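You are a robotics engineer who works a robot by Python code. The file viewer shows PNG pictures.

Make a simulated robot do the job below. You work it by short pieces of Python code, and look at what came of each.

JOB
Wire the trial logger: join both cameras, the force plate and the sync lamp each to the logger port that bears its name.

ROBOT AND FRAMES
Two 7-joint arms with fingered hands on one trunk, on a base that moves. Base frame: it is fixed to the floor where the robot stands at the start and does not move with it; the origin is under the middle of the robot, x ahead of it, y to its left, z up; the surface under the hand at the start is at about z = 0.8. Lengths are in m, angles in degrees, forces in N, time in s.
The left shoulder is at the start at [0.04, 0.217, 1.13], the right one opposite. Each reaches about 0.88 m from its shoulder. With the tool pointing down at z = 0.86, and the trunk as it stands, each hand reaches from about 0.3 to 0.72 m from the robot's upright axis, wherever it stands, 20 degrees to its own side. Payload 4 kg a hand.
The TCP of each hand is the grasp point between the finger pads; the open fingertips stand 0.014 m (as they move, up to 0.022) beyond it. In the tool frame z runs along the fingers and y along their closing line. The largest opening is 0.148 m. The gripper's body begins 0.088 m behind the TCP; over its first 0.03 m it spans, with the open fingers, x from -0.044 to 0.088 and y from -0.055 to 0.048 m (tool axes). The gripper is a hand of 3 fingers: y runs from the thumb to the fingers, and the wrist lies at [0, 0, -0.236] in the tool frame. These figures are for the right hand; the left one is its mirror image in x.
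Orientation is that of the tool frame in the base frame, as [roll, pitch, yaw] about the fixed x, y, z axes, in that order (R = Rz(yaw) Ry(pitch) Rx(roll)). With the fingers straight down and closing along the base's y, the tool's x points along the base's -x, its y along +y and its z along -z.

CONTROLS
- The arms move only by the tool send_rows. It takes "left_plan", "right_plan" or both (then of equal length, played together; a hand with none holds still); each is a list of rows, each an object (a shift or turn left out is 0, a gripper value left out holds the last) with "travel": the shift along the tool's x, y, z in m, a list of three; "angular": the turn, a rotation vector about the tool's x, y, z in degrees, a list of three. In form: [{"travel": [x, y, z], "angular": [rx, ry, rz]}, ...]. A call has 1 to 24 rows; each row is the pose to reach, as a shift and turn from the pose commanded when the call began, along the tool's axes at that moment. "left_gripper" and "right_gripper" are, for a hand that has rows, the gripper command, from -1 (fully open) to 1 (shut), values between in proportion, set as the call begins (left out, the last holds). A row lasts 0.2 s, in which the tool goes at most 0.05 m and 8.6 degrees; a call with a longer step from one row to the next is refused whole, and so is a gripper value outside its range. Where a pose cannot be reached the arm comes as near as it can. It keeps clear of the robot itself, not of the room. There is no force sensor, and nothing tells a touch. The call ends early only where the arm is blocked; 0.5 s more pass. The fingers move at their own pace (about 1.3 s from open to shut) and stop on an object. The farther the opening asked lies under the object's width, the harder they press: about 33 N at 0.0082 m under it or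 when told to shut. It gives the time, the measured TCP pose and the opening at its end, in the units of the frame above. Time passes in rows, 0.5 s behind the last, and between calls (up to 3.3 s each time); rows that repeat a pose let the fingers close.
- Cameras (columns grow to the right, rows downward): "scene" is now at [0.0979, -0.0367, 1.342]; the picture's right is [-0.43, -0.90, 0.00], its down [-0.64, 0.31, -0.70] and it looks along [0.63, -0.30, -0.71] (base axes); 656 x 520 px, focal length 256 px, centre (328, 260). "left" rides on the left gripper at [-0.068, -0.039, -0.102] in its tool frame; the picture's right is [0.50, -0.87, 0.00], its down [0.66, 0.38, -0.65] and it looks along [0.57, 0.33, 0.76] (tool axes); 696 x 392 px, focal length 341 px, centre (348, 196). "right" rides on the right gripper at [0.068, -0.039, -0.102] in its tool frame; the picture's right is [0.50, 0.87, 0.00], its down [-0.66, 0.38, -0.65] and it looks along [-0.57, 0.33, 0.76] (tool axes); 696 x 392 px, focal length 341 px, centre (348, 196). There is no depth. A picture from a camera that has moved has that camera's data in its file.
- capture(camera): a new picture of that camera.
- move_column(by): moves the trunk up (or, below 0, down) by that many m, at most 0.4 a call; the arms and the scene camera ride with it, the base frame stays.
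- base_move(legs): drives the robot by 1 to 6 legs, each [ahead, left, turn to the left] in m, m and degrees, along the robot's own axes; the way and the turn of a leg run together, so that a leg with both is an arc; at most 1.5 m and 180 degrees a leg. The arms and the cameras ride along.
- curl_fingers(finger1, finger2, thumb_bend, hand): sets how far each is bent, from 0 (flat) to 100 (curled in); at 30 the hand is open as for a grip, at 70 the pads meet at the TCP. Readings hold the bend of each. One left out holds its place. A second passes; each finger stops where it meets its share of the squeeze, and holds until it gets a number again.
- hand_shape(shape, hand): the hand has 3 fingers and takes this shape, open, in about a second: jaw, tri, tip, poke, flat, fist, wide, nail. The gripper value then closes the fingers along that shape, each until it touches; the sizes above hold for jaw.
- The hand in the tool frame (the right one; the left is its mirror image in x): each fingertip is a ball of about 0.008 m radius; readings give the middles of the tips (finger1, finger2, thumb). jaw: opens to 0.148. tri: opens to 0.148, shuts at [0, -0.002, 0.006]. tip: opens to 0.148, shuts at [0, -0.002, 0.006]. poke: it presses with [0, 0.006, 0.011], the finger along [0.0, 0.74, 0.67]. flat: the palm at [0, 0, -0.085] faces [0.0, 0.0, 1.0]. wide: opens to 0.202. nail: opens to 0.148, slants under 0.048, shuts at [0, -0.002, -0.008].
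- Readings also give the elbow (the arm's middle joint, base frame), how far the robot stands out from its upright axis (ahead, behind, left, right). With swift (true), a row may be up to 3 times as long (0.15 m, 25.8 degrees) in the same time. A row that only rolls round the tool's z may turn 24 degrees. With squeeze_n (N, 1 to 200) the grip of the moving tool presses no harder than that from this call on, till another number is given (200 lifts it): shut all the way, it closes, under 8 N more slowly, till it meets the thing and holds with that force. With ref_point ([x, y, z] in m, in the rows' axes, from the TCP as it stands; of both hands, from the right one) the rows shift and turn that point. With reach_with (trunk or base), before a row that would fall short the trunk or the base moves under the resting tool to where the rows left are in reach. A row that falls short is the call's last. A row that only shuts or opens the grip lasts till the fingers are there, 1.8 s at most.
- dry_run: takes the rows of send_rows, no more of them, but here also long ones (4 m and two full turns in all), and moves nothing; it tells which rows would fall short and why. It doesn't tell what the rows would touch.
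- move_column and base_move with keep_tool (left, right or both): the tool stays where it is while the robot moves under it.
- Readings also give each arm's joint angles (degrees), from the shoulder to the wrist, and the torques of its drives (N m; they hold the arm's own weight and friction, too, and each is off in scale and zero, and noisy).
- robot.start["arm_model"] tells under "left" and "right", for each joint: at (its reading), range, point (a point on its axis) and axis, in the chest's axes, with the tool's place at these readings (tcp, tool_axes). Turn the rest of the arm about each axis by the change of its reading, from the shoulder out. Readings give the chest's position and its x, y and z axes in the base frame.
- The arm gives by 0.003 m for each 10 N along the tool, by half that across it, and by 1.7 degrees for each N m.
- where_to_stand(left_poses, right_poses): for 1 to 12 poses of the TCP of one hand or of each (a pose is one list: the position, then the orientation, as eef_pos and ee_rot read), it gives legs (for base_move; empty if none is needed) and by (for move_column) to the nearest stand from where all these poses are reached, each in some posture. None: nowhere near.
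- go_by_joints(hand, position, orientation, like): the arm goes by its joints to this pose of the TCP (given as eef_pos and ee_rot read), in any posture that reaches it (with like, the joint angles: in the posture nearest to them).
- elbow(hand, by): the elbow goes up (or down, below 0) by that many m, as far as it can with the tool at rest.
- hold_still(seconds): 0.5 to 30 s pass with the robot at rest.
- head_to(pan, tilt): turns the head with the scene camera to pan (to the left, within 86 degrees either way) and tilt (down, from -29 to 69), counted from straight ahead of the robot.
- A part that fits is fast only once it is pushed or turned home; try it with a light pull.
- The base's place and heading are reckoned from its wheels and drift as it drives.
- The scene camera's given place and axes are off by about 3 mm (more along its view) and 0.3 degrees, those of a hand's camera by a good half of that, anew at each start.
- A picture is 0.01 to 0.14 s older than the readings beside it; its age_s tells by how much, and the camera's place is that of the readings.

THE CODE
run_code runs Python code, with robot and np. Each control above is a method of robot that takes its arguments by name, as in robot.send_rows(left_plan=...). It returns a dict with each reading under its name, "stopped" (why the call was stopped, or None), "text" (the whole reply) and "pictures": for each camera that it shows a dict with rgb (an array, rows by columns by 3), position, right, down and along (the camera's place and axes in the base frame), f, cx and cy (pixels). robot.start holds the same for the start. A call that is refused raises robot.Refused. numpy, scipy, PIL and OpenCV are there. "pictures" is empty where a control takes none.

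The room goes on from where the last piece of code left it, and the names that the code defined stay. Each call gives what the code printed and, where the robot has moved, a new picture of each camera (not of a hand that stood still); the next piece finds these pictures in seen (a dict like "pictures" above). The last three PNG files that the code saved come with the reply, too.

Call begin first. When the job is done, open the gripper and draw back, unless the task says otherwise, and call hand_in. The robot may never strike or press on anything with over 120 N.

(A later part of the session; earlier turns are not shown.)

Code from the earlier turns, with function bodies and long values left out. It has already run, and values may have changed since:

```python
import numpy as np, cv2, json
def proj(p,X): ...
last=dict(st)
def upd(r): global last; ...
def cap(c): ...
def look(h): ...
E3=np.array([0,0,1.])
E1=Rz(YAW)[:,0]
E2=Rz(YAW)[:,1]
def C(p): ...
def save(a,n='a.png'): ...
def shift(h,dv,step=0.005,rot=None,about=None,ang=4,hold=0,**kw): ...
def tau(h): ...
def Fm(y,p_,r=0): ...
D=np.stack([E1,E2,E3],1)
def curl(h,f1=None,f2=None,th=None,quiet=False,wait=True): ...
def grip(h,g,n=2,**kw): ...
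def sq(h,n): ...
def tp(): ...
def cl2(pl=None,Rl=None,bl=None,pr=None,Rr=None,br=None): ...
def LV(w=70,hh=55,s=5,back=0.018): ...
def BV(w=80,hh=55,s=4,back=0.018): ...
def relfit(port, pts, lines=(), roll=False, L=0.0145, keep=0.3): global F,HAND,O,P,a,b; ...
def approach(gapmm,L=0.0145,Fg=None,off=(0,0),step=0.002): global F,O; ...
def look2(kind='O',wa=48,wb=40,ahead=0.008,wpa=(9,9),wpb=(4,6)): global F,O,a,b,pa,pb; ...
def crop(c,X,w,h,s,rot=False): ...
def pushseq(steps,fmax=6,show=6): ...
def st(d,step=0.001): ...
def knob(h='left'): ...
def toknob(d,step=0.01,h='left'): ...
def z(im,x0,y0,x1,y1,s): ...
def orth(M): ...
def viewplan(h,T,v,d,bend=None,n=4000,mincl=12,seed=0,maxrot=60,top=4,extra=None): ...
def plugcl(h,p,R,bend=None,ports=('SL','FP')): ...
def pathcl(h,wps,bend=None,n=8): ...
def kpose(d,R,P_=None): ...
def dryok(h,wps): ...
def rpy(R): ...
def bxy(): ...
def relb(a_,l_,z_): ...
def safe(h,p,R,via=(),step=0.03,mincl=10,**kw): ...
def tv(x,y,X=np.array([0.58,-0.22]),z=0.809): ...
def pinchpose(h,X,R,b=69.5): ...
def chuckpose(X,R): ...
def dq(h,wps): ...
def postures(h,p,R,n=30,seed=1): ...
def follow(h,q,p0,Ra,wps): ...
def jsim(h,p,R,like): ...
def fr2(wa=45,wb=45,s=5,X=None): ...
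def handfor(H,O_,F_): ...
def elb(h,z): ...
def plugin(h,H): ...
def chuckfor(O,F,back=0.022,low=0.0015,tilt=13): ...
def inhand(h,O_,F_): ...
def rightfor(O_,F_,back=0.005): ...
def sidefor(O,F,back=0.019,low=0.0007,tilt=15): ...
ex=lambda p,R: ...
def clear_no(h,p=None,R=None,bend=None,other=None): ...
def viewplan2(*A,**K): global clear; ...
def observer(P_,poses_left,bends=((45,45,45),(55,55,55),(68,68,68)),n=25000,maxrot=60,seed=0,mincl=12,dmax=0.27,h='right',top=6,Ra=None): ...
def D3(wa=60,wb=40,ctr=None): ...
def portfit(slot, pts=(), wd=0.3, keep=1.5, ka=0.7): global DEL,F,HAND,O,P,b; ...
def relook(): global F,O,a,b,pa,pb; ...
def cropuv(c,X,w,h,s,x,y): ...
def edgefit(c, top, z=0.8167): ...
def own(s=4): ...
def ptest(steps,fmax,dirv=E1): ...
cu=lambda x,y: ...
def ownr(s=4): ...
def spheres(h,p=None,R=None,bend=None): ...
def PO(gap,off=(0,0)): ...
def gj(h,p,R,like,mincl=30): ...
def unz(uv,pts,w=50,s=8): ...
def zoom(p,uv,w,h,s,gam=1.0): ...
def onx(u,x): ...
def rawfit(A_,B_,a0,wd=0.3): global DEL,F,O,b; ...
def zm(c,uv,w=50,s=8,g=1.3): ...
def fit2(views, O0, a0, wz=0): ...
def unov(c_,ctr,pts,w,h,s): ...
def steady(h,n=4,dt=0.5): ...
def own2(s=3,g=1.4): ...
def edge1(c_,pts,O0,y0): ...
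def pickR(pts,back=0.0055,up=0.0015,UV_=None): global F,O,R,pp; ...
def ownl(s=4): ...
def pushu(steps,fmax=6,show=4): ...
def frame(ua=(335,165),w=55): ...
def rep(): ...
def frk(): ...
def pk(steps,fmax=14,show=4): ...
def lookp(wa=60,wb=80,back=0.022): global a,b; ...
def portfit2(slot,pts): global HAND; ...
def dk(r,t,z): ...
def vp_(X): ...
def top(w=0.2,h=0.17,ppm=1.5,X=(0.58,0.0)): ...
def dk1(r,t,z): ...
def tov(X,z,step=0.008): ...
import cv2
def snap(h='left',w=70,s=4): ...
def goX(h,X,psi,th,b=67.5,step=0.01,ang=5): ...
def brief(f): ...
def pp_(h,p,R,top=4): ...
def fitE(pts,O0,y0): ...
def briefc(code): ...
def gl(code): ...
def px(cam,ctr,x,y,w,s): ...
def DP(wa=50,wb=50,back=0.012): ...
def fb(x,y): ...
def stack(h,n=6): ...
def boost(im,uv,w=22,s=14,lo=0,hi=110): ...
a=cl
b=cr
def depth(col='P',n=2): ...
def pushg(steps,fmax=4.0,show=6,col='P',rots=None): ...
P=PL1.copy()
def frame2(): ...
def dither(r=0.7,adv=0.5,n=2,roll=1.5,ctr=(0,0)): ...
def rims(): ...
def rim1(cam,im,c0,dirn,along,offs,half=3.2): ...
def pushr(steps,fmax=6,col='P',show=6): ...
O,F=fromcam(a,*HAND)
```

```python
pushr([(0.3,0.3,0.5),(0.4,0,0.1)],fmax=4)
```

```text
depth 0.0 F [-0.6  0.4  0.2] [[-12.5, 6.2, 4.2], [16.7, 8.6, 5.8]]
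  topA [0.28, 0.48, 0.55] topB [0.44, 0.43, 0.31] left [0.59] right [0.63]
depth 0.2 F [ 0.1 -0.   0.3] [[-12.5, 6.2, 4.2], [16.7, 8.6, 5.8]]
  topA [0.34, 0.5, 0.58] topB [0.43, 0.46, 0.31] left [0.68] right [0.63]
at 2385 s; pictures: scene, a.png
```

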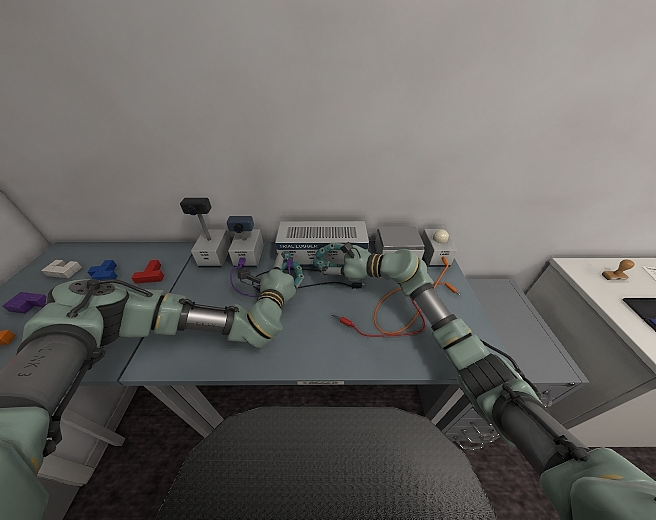

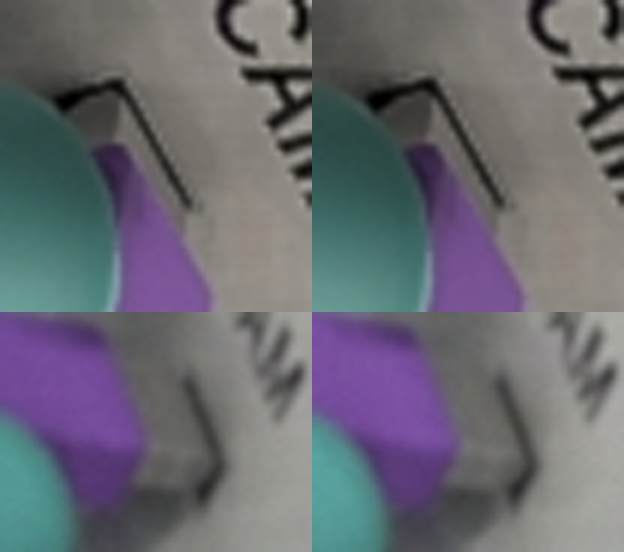

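```python
pushr([(0.7,0,0.15),(0.7,0,0.05),(0.7,0,0)],fmax=3.2)
```

```text
depth 0.5 F [-0.8 -0.2  0. ] [[-12.5, 6.2, 4.2], [15.8, 8.0, 5.9]]
  topA [0.85, 0.98, 1.01] topB [0.53, 0.56, 0.56] left [0.76] right [0.37]
depth 0.8 F [-1.6  0.3  0.5] [[-12.5, 6.2, 4.2], [15.8, 8.0, 5.9]]
  topA [0.88, 0.95, 1.01] topB [0.44, 0.49, 0.47] left [0.89] right [0.4]
depth 0.8 F [-1.5 -0.   0.6] [[-12.5, 6.2, 4.2], [15.8, 8.0, 5.9]]
  topA [0.79, 0.97, 0.92] topB [0.45, 0.53, 0.48] left [0.79] right [0.43]
at 2389 s; pictures: scene, a.png
```

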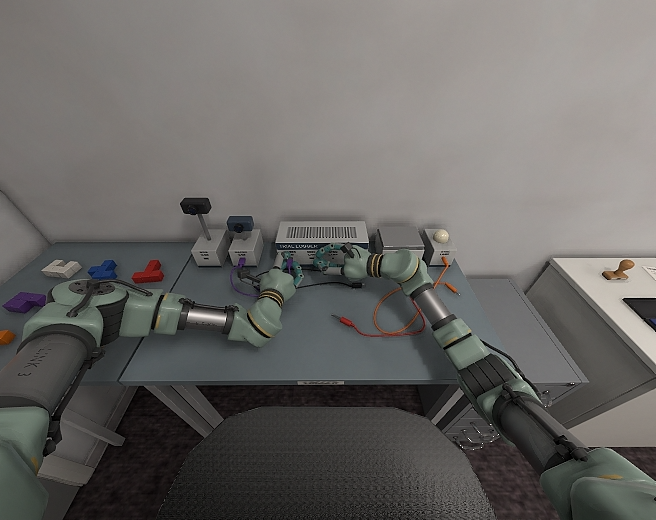

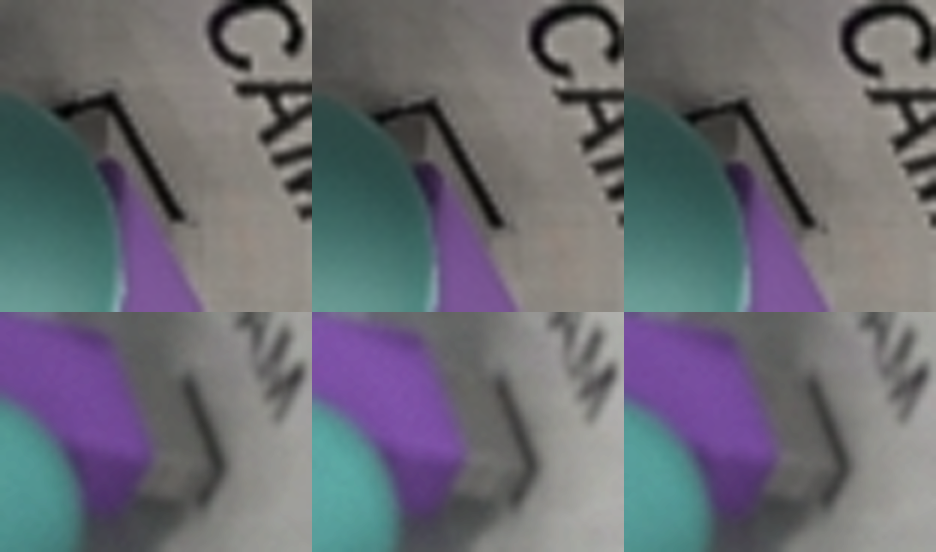

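```python
pushr([(-0.9,0.0,0.0),(-0.3,0.2,0.4)],fmax=3.2)
```

```text
depth 1.0 F [-0.2 -0.4  0.3] [[-12.5, 6.2, 4.2], [15.8, 8.0, 5.9]]
  topA [0.86, 0.88, 0.9] topB [0.46, 0.5, 0.45] left [0.81] right [0.41]
depth -1.8 F [-0.4 -0.4  0.3] [[-12.5, 6.2, 4.2], [15.8, 8.0, 5.9]]
  topA [0.77, 0.82, 0.85] topB [0.42, 0.46, 0.47] left [0.67] right [0.44]
at 2391 s; pictures: scene, a.png
```

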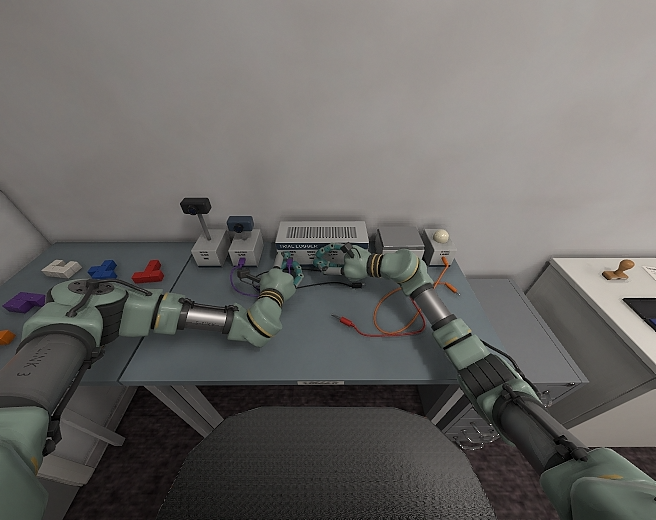

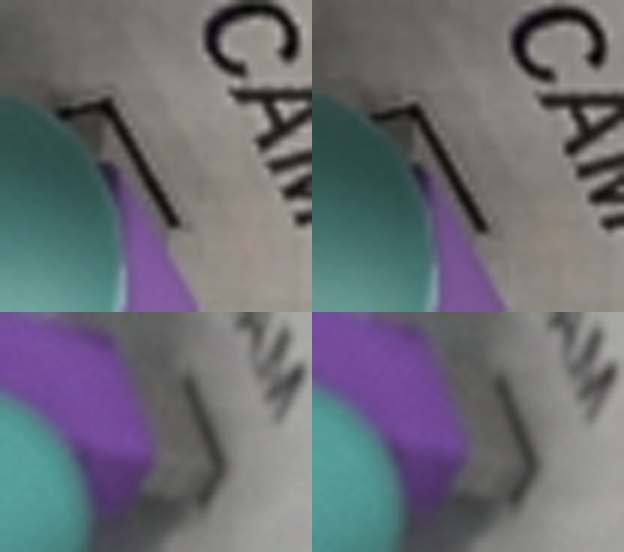

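```python
relook(); DP(60,80,0.02)
```

```text
tip rel port [1.6 1.7 1.4] [0.3 1.  0. ]
at 2392 s; pictures: scene, a.png
```

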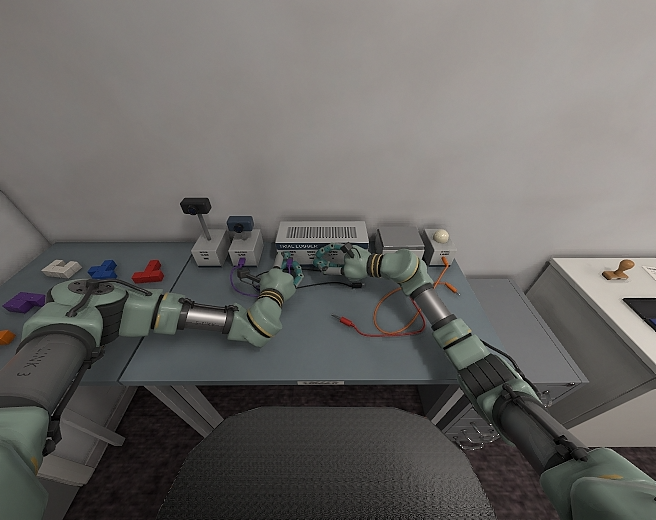

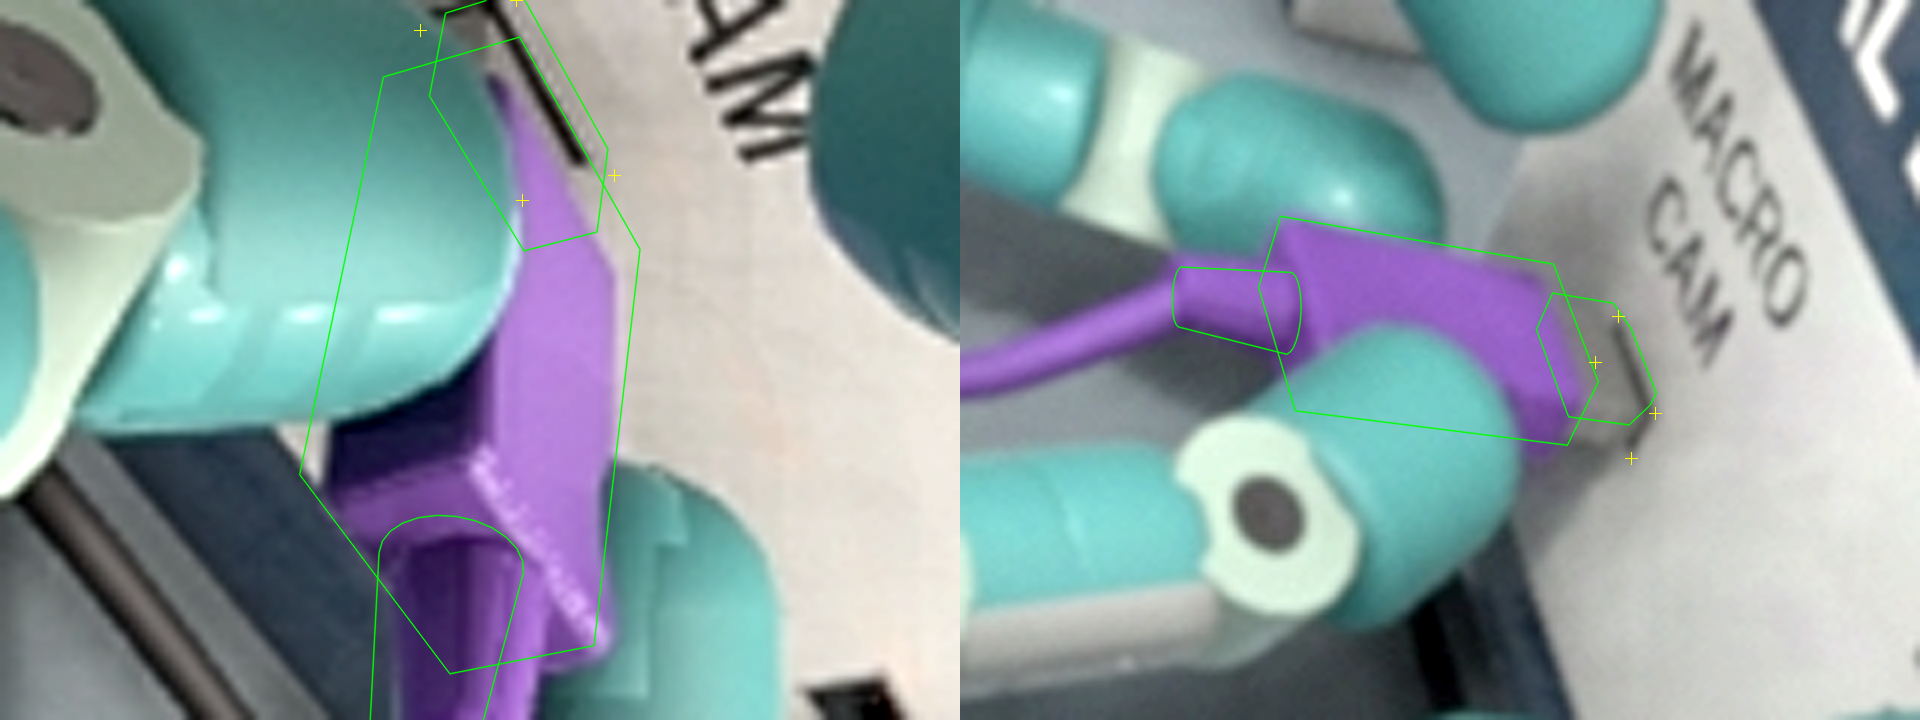

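```python
pushr([(0.8,0,-0.4),(0.5,0,-0.5),(0.4,0,-0.5),(0.4,0,-0.3)],fmax=3.4)
```

```text
depth -1.7 F [-0.5 -0.2  0.2] [[-12.5, 6.2, 4.2], [15.8, 8.0, 5.9]]
  topA [0.76, 0.85, 0.86] topB [0.44, 0.49, 0.45] left [0.51] right [0.41]
depth -1.8 F [-0.4 -0.4  0.5] [[-12.5, 6.2, 4.2], [15.8, 8.0, 5.9]]
  topA [0.74, 0.96, 0.97] topB [0.41, 0.45, 0.45] left [0.44] right [0.39]
depth -2.1 F [-0.7 -0.4  0.4] [[-10.7, 6.4, 3.1], [15.8, 8.0, 5.9]]
  topA [0.96, 0.94, 0.95] topB [0.44, 0.45, 0.43] left [0.46] right [0.4]
depth 0.6 F [-1.5  0.4  0.6] [[-10.7, 6.4, 3.1], [15.8, 8.0, 5.9]]
  topA [0.97, 1.06, 1.11] topB [0.52, 0.51, 0.47] left [0.65] right [0.42]
at 2396 s; pictures: scene, a.png
```

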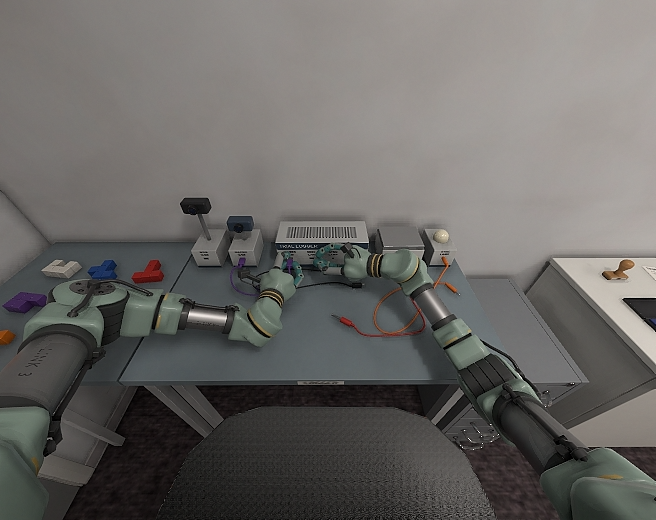

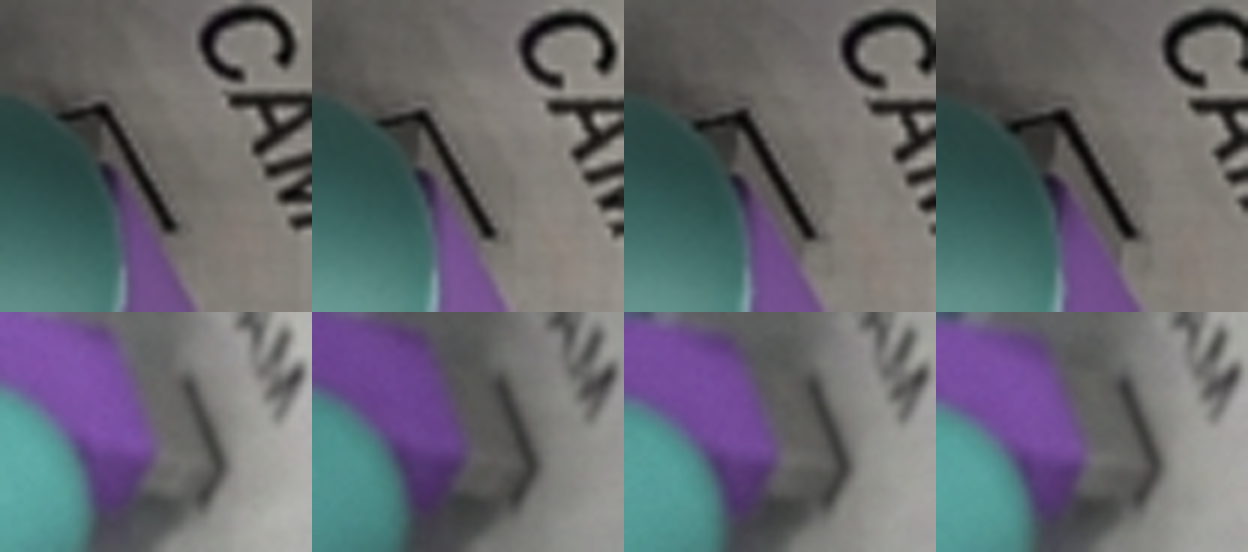

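```python
relook(); DP(70,80,0.016); print(last['left_bend'])
```

```text
tip rel port [2.2 3.  1.4] [0.4 1.  0. ]
[68.0, 65.0, 63.0]
at 2396 s; pictures: scene, a.png
```

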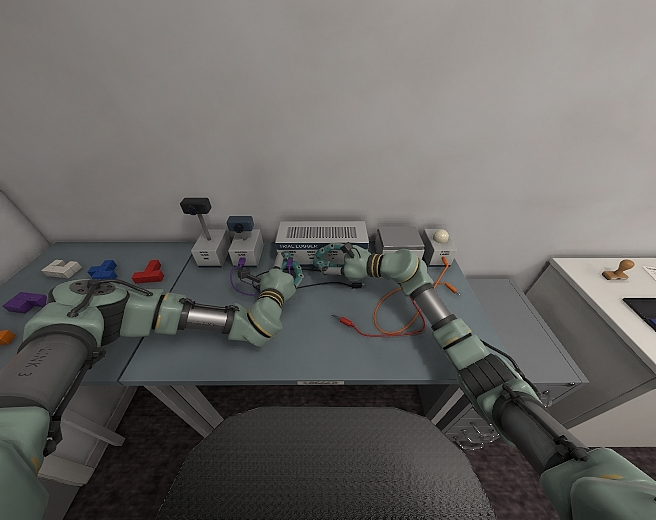

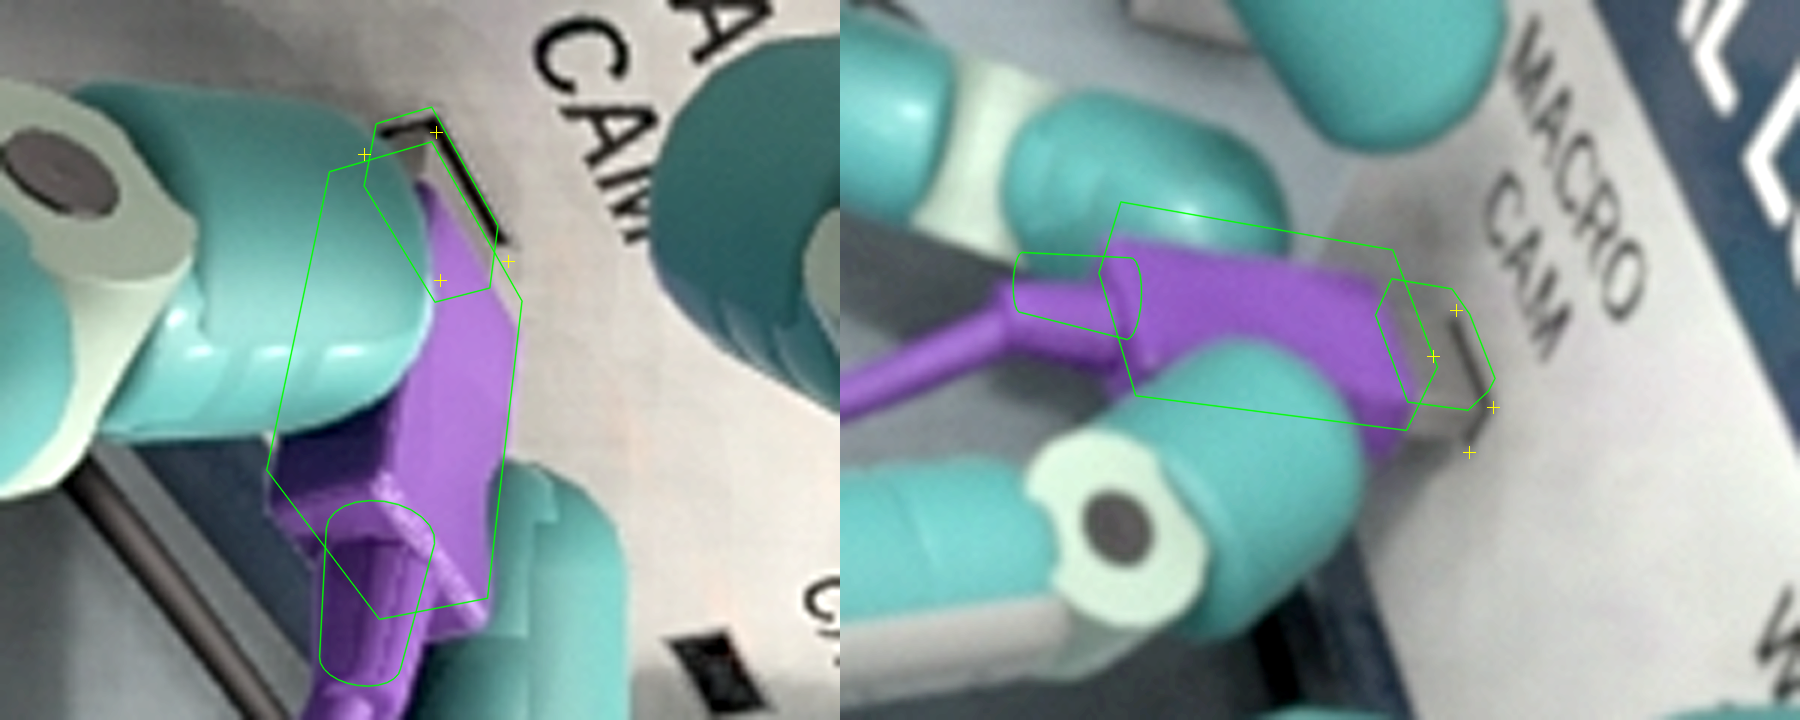

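```python
pushg([(0.5,0,0),(0.2,0,0),(0.0,0,0),(0.2,0,0),(0,0,0),(0.2,0,0)],fmax=3.6,rots=[(0,0,0),(1.5,0,0),(1.5,0,0),(-3,0,0),(-3,0,0),(3,0,0)]); rims()
```

```text
depth 0.4 mid [-25.    0.1  -1.4] F [-0.3 -0.5  0.2] [[-10.7, 6.4, 3.1], [15.8, 8.0, 5.9]]
depth 0.5 mid [-26.   -0.3   0.2] F [-0.4 -0.6  0.2] [[-10.7, 6.4, 3.1], [15.8, 8.0, 5.9]]
depth 0.2 mid [-25.1   0.4  -1.3] F [ 0.  -0.7  0.2] [[-10.7, 6.4, 3.1], [15.8, 8.0, 5.9]]
depth 0.3 mid [-24.5   1.7  -1.3] F [-3.7  0.4  0.8] [[-10.7, 6.4, 3.1], [15.8, 8.0, 5.9]]
  topA [0.9, 1.01, 1.14] topB [0.43, 0.48, 0.5] left [0.63] right [0.43]
at 2399 s; pictures: scene, a.png
```

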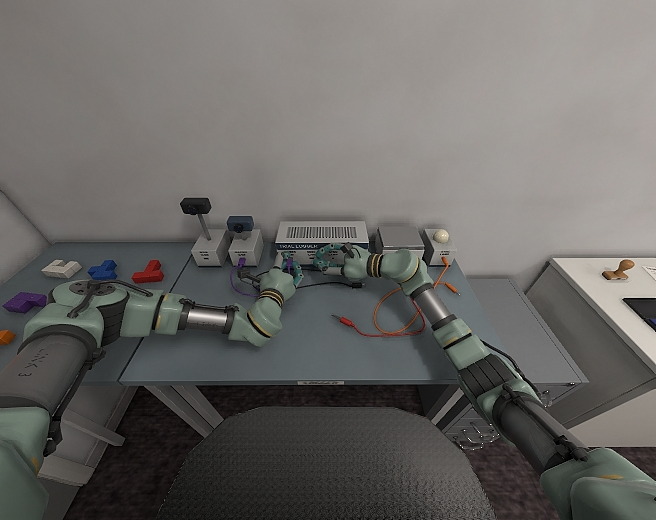

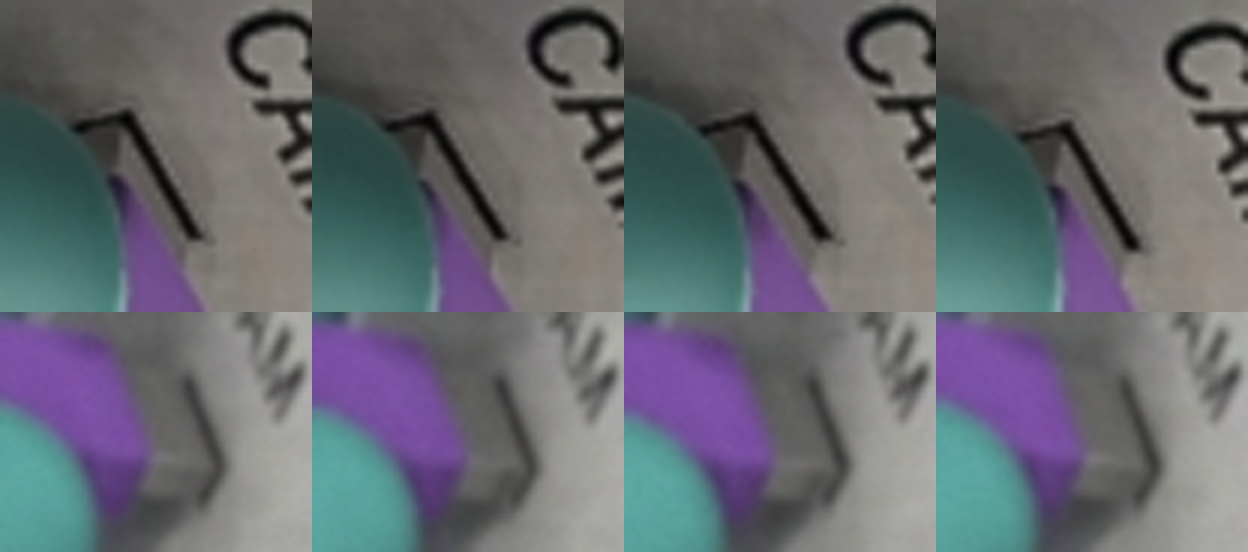

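```python
pushr([(-1.2,0,0.3),(-0.8,0,0.3),(-0.6,0,0.3)],fmax=6)
```

```text
depth -2.4 F [-0.1 -0.5 -0.1] [[-10.7, 6.4, 3.1], [15.8, 8.0, 5.9]]
  topA [0.93, 1.06, 1.13] topB [0.48, 0.51, 0.48] left [1.19] right [0.39]
depth -1.2 F [ 1.2 -0.6 -0.4] [[-10.7, 6.4, 3.1], [15.8, 8.0, 5.9]]
  topA [1.48, 1.32, 1.6] topB [1.26, 1.34, 1.33] left [1.51] right [0.31]
depth -1.7 F [-0.1 -0.7  0.2] [[-10.7, 6.4, 3.1], [15.8, 8.0, 5.9]]
  topA [1.69, 1.78, 1.6] topB [1.34, 1.48, 1.37] left [1.65] right [0.46]
at 2402 s; pictures: scene, a.png
```

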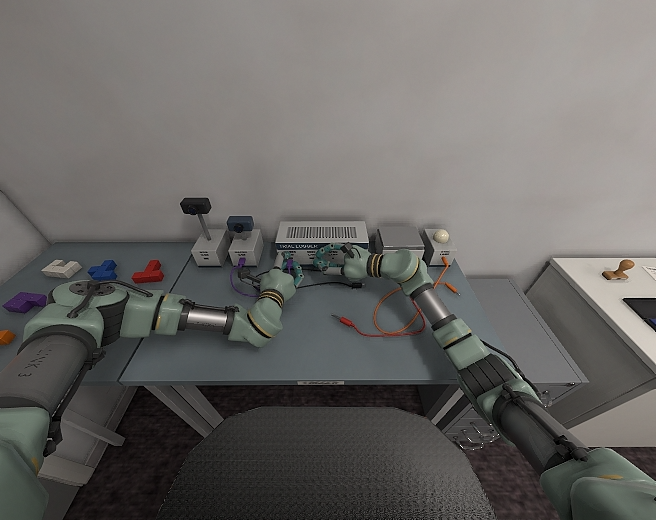

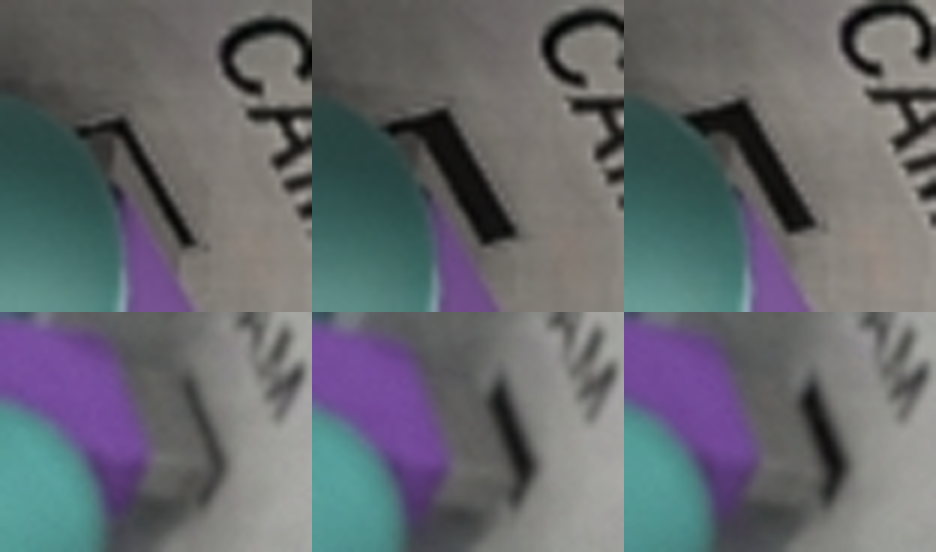

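```python
shift('left',D@np.array([-2.0,0.5,1.0])*0.001,step=0.0015,hold=1); relook(); DP(64,76,0.015); print(last['left_fingertips'])
```

```text
tip rel port [-1.8  2.1  1.4] [0.4 1.1 0.3]
[[-0.0107, 0.0064, 0.0031], [0.0158, 0.008, 0.0059], [0.0003, -0.0206, 0.0057]]
at 2404 s; pictures: scene, a.png
```

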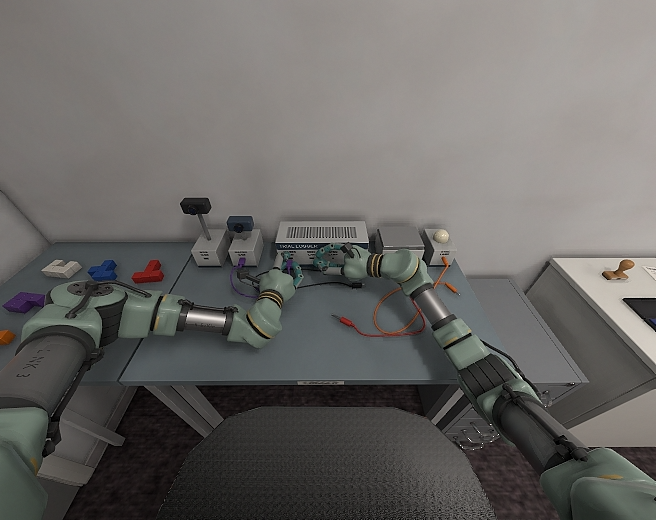

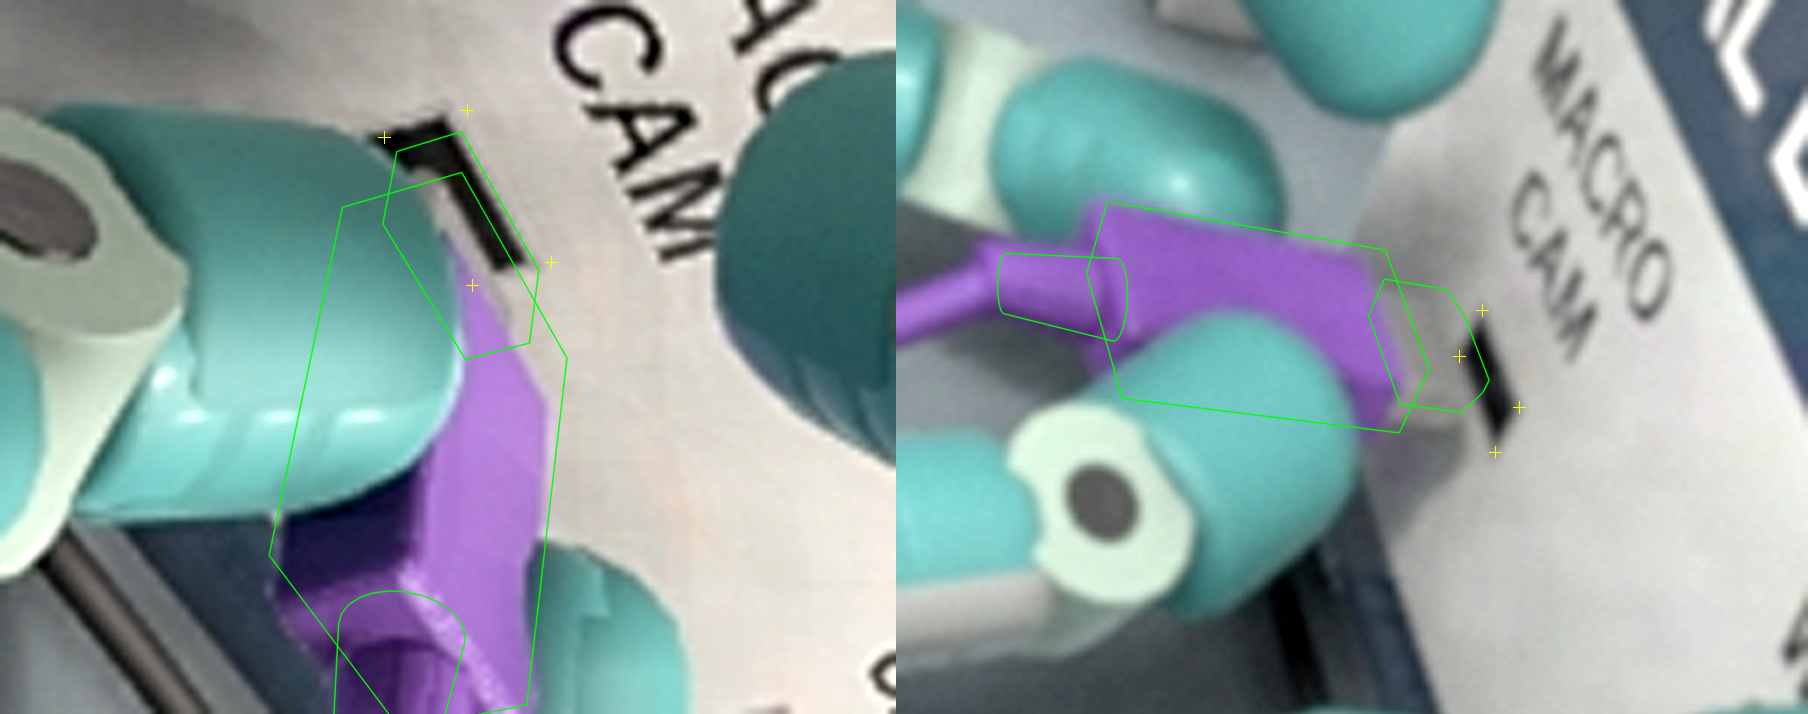

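```python
ims=[]
for k in range(4):
    ims.append(frame2())
    upd(robot.hold_still(seconds=2.0))
    print(np.round(np.array(last['left_fingertips'])[:2]*1000,1).tolist())
ims.append(frame2())
save(np.hstack(ims))
```

```text
[[-10.7, 6.4, 3.1], [15.8, 8.0, 5.9]]
[[-10.7, 6.4, 3.1], [15.8, 8.0, 5.9]]
[[-10.7, 6.4, 3.1], [15.8, 8.0, 5.9]]
[[-10.7, 6.4, 3.1], [15.8, 8.0, 5.9]]
at 2412 s; pictures: scene, a.png
```

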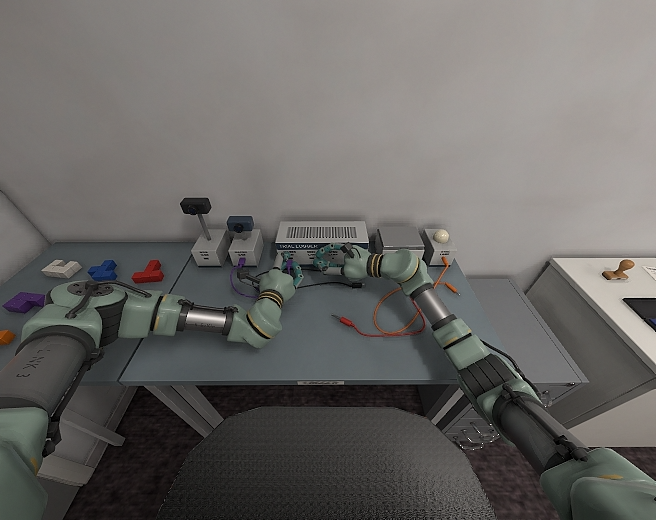

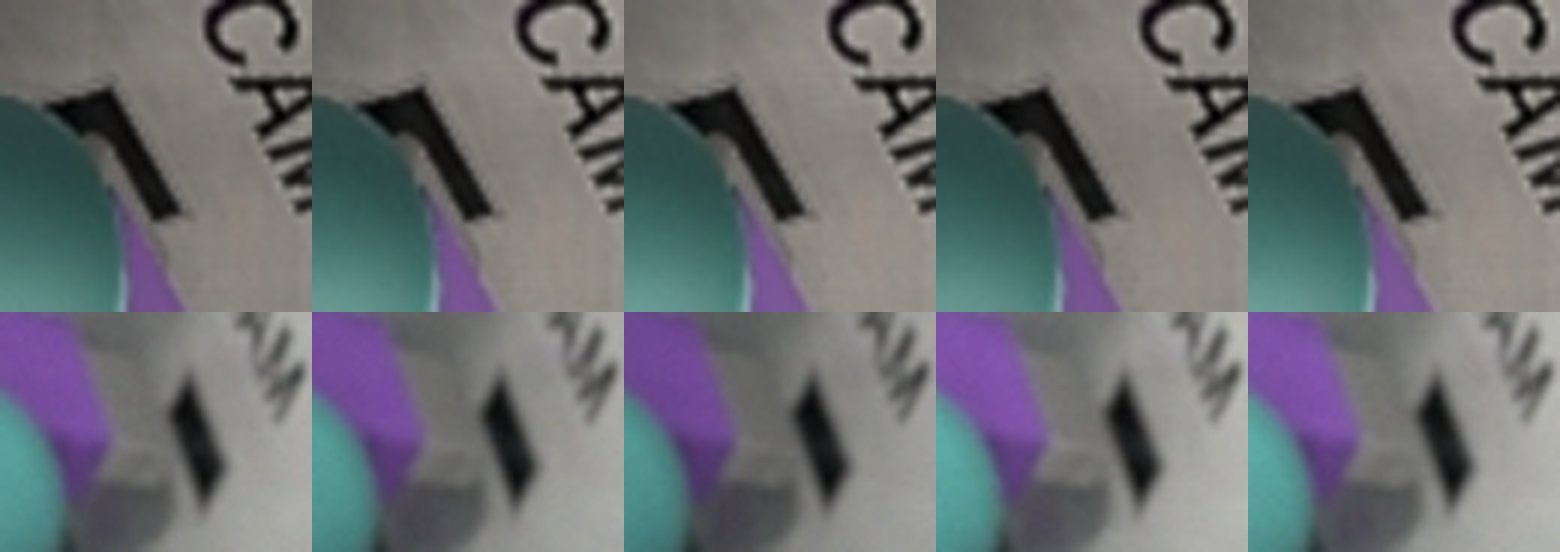

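```python
pushr([(1.5,0.3,0.3),(1.0,0,0.1)],fmax=3)
```

```text
depth -2.7 F [0.  0.4 0.1] [[-10.7, 6.4, 3.1], [15.8, 8.0, 5.9]]
  topA [1.26, 1.18, 0.96] topB [2.05, 1.97, 1.13] left [1.83] right [1.44]
depth -5.3 F [-0.8 -0.5  0.2] [[-10.7, 6.4, 3.1], [15.8, 8.0, 5.9]]
  topA [0.81, 0.89, 0.93] topB [1.0, 1.04, 0.62] left [1.22] right [1.36]
at 2414 s; pictures: scene, a.png
```

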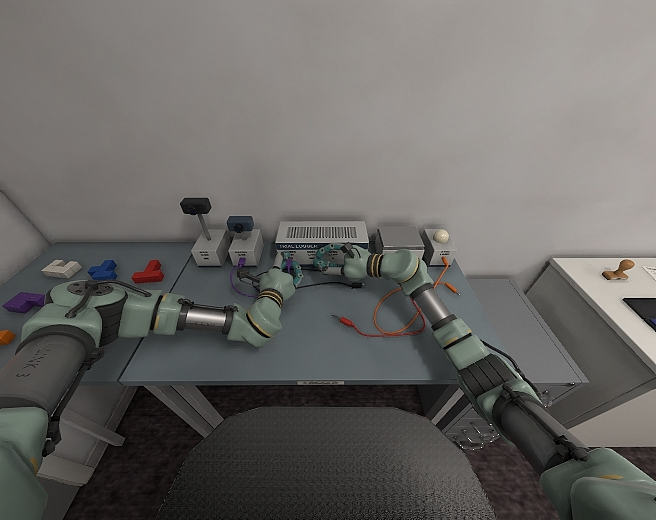

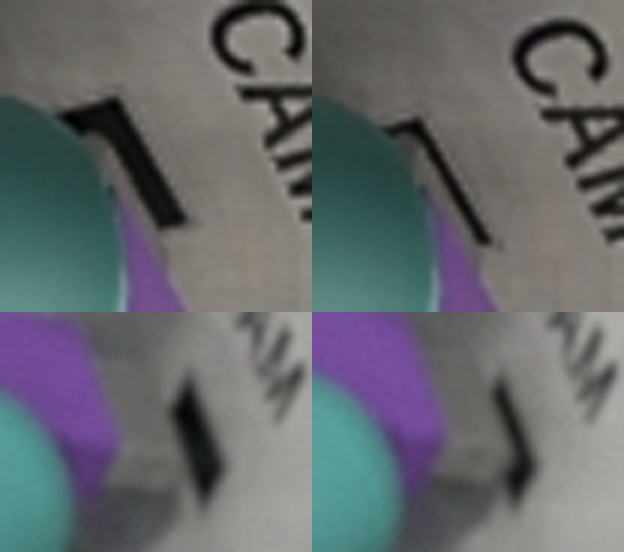

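```python
def depth(col='P',n=2):
    im=np.mean([cap('right')['rgb'].astype(np.float32) for _ in range(n)],0)
    gs=np.arange(-3.0,-20,-0.05)
    vals=[]
    for y_ in (-3,0,3):
        U=np.array([proj(b,P+E1*g_*1e-3+E2*y_*1e-3+E3*0.0037) for g_ in gs])-0.5
        s_=cv2.remap(im,U[:,0].astype(np.float32)[None],U[:,1].astype(np.float32)[None],cv2.INTER_LINEAR)[0]
        m_=(s_[:,2]+s_[:,0])/2-s_[:,1] if col=='P' else -s_.mean(1)
        lo=np.median(m_[20:50]); hi=np.percentile(m_,90)
        k_=30+np.argmax(m_[30:]>(hi+lo)/2)
        vals.append(gs[k_])
    return round(float(np.median(vals))+9.5,1)
print(depth())
pushr([(0.8,0,0.0)],fmax=3)
```

```text
-0.4
depth 0.7 F [-1.7  0.2  0.8] [[-10.7, 6.4, 3.1], [15.8, 8.0, 5.9]]
  topA [0.05, 0.2, 0.34] topB [0.33, 0.38, 0.05] left [0.04] right [1.07]
at 2415 s; pictures: scene, a.png
```

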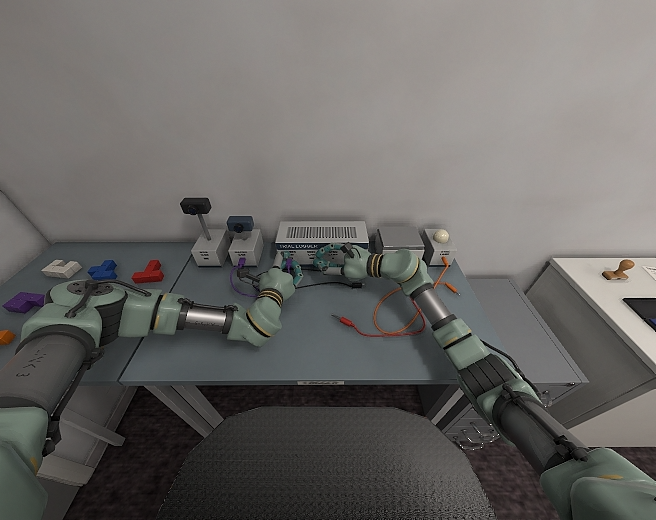

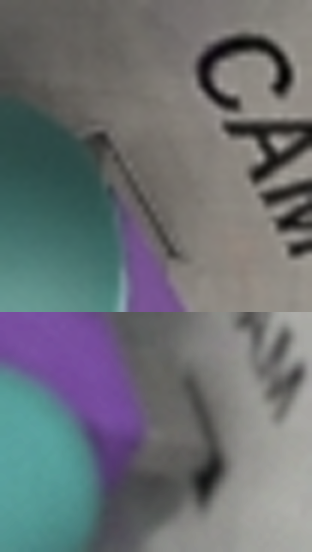

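```python
pushr([(-0.1,-0.4,-0.2),(0,-0.2,-0.1)],fmax=3)
```

```text
depth 0.6 F [-1.8  0.3  0.5] [[-10.7, 6.4, 3.1], [15.8, 8.0, 5.9]]
  topA [0.49, 0.66, 0.68] topB [0.51, 0.55, 0.33] left [0.44] right [0.74]
depth 0.5 F [ 0.  -0.4  0.3] [[-10.7, 6.4, 3.1], [15.8, 8.0, 5.9]]
  topA [0.45, 0.6, 0.68] topB [0.5, 0.54, 0.35] left [0.46] right [0.77]
at 2417 s; pictures: scene, a.png
```

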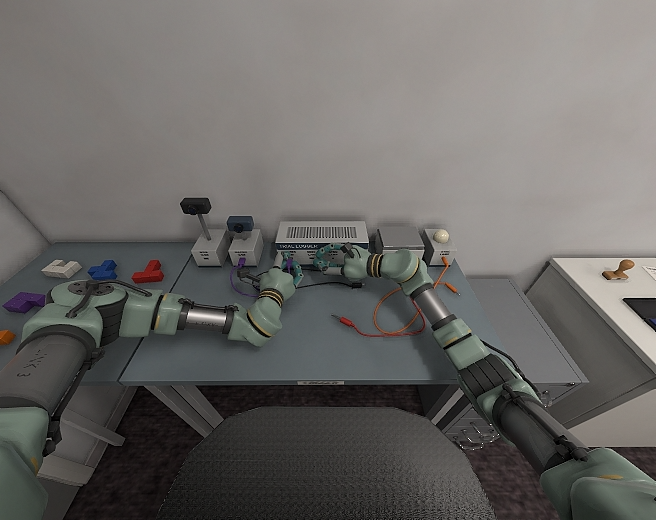

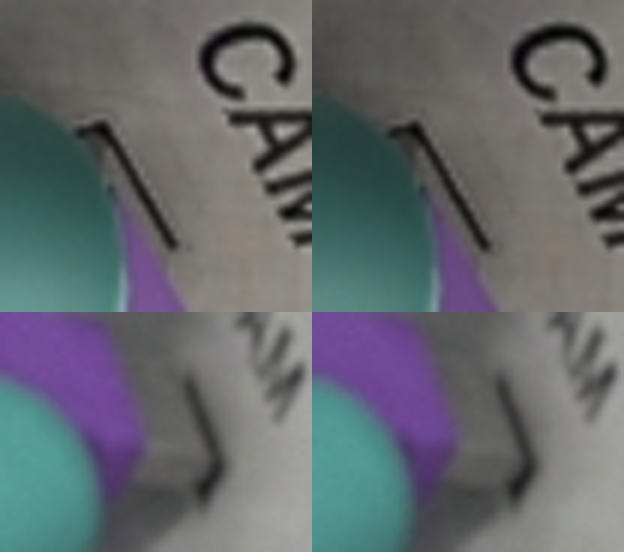

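```python
pushr([(0.6,-0.1,0.0),(0.6,0,0)],fmax=3)
```

```text
depth 0.6 F [-1.5  0.2  0.3] [[-10.7, 6.4, 3.1], [15.8, 8.0, 5.9]]
  topA [0.44, 0.6, 0.66] topB [0.49, 0.56, 0.37] left [0.44] right [0.82]
depth 0.9 F [-2.   0.3  0.7] [[-10.7, 6.4, 3.1], [15.8, 8.0, 5.9]]
  topA [0.93, 0.93, 0.98] topB [0.48, 0.5, 0.53] left [1.35] right [0.39]
at 2419 s; pictures: scene, a.png
```

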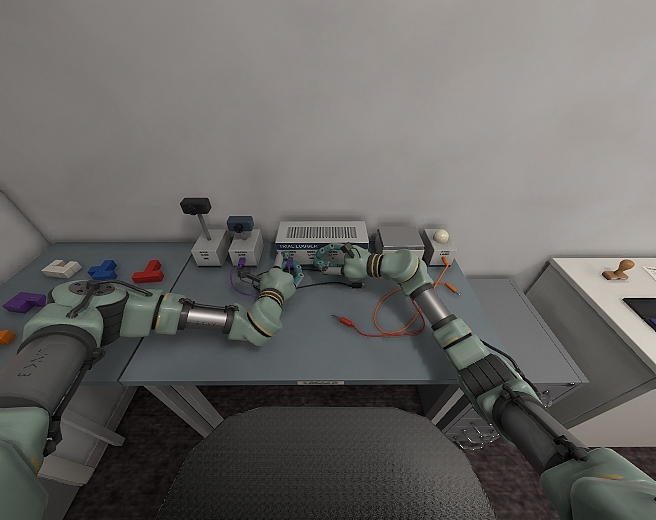

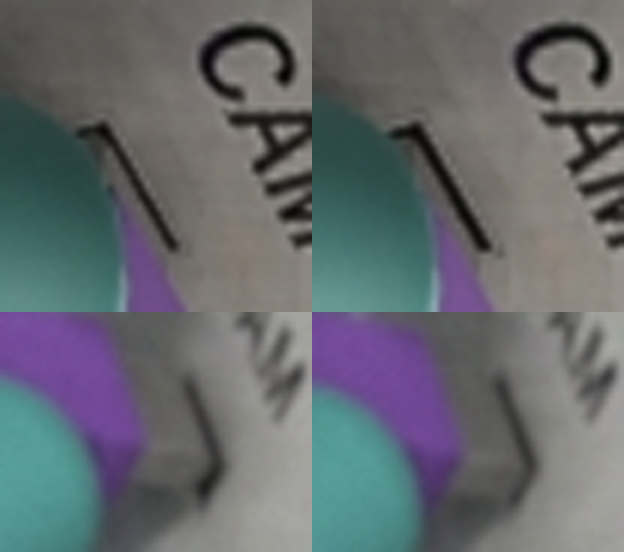

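```python
def onax(dep=1.0,wa=64,wb=70):
    global O,F,a,b
    a=C(look('left')); b=dict(b); b['rgb']=cap('right')['rgb']
    O=P-E1*(9.5-dep)*1e-3; F=D.copy()
    DP(wa,wb,0.02)
onax(1.0)
```

```text
at 2420 s; pictures: scene, a.png
```

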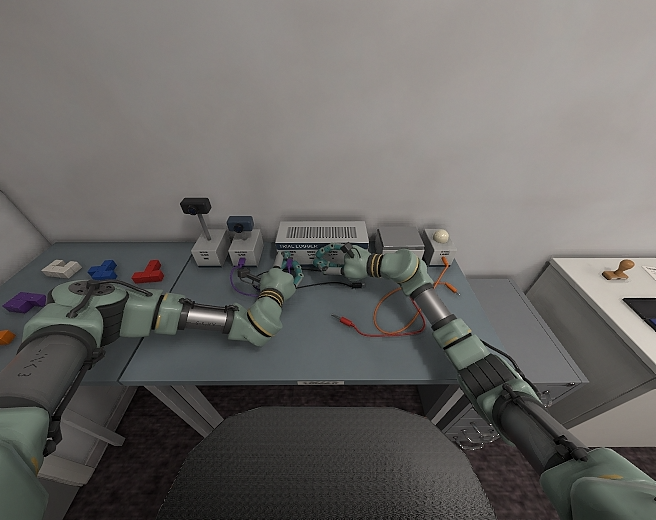

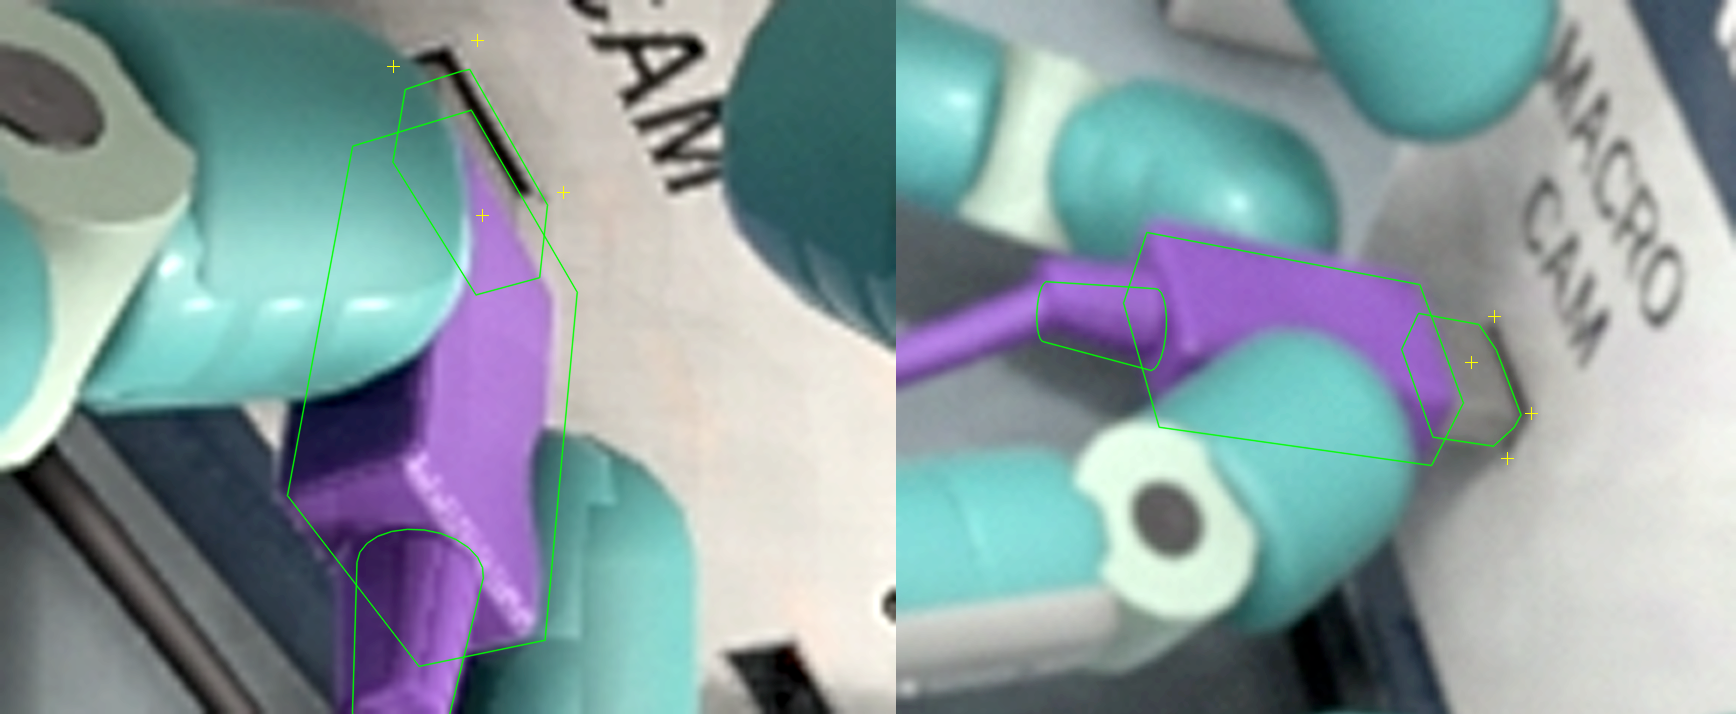

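```python
pushg([(0.5,-0.2,-0.6),(0.5,-0.1,-0.6),(0.5,0,0),(0.4,0,0),(0.4,0,0),(0.4,0,0)],fmax=5.5,rots=[(0,0,0),(0,0,0),(0,0,0),(2,0,0),(-4,0,0),(2,0,0)]); rims()
```

```text
depth 0.8 mid [-25.3   1.6  -0.3] F [-0.7 -0.6  0.4] [[-10.7, 6.4, 3.1], [15.8, 8.0, 5.9]]
depth 0.9 mid [-25.1   1.3  -0.2] F [-1.   0.3  0.5] [[-10.7, 6.4, 3.1], [15.8, 8.0, 5.9]]
depth 0.7 mid [-25.3   0.2  -0.3] F [-2.   0.4  0.6] [[-10.7, 6.4, 3.1], [15.8, 8.0, 5.9]]
depth 0.8 mid [-23.5   0.4  -0.3] F [-0.3 -0.6  0.4] [[-10.7, 6.4, 3.1], [15.8, 8.0, 5.9]]
depth 1.1 mid [-23.4   0.6  -1. ] F [-1.3  0.3  0.3] [[-10.7, 6.4, 3.1], [15.8, 8.0, 5.9]]
depth 0.8 mid [-23.1   0.4   0.5] F [-0.3  0.2 -0. ] [[-10.7, 6.4, 3.1], [15.8, 8.0, 5.9]]
  topA [0.98, 0.99, 0.89] topB [0.42, 0.44, 0.4] left [0.66] right [0.43]
at 2424 s; pictures: scene, a.png
```

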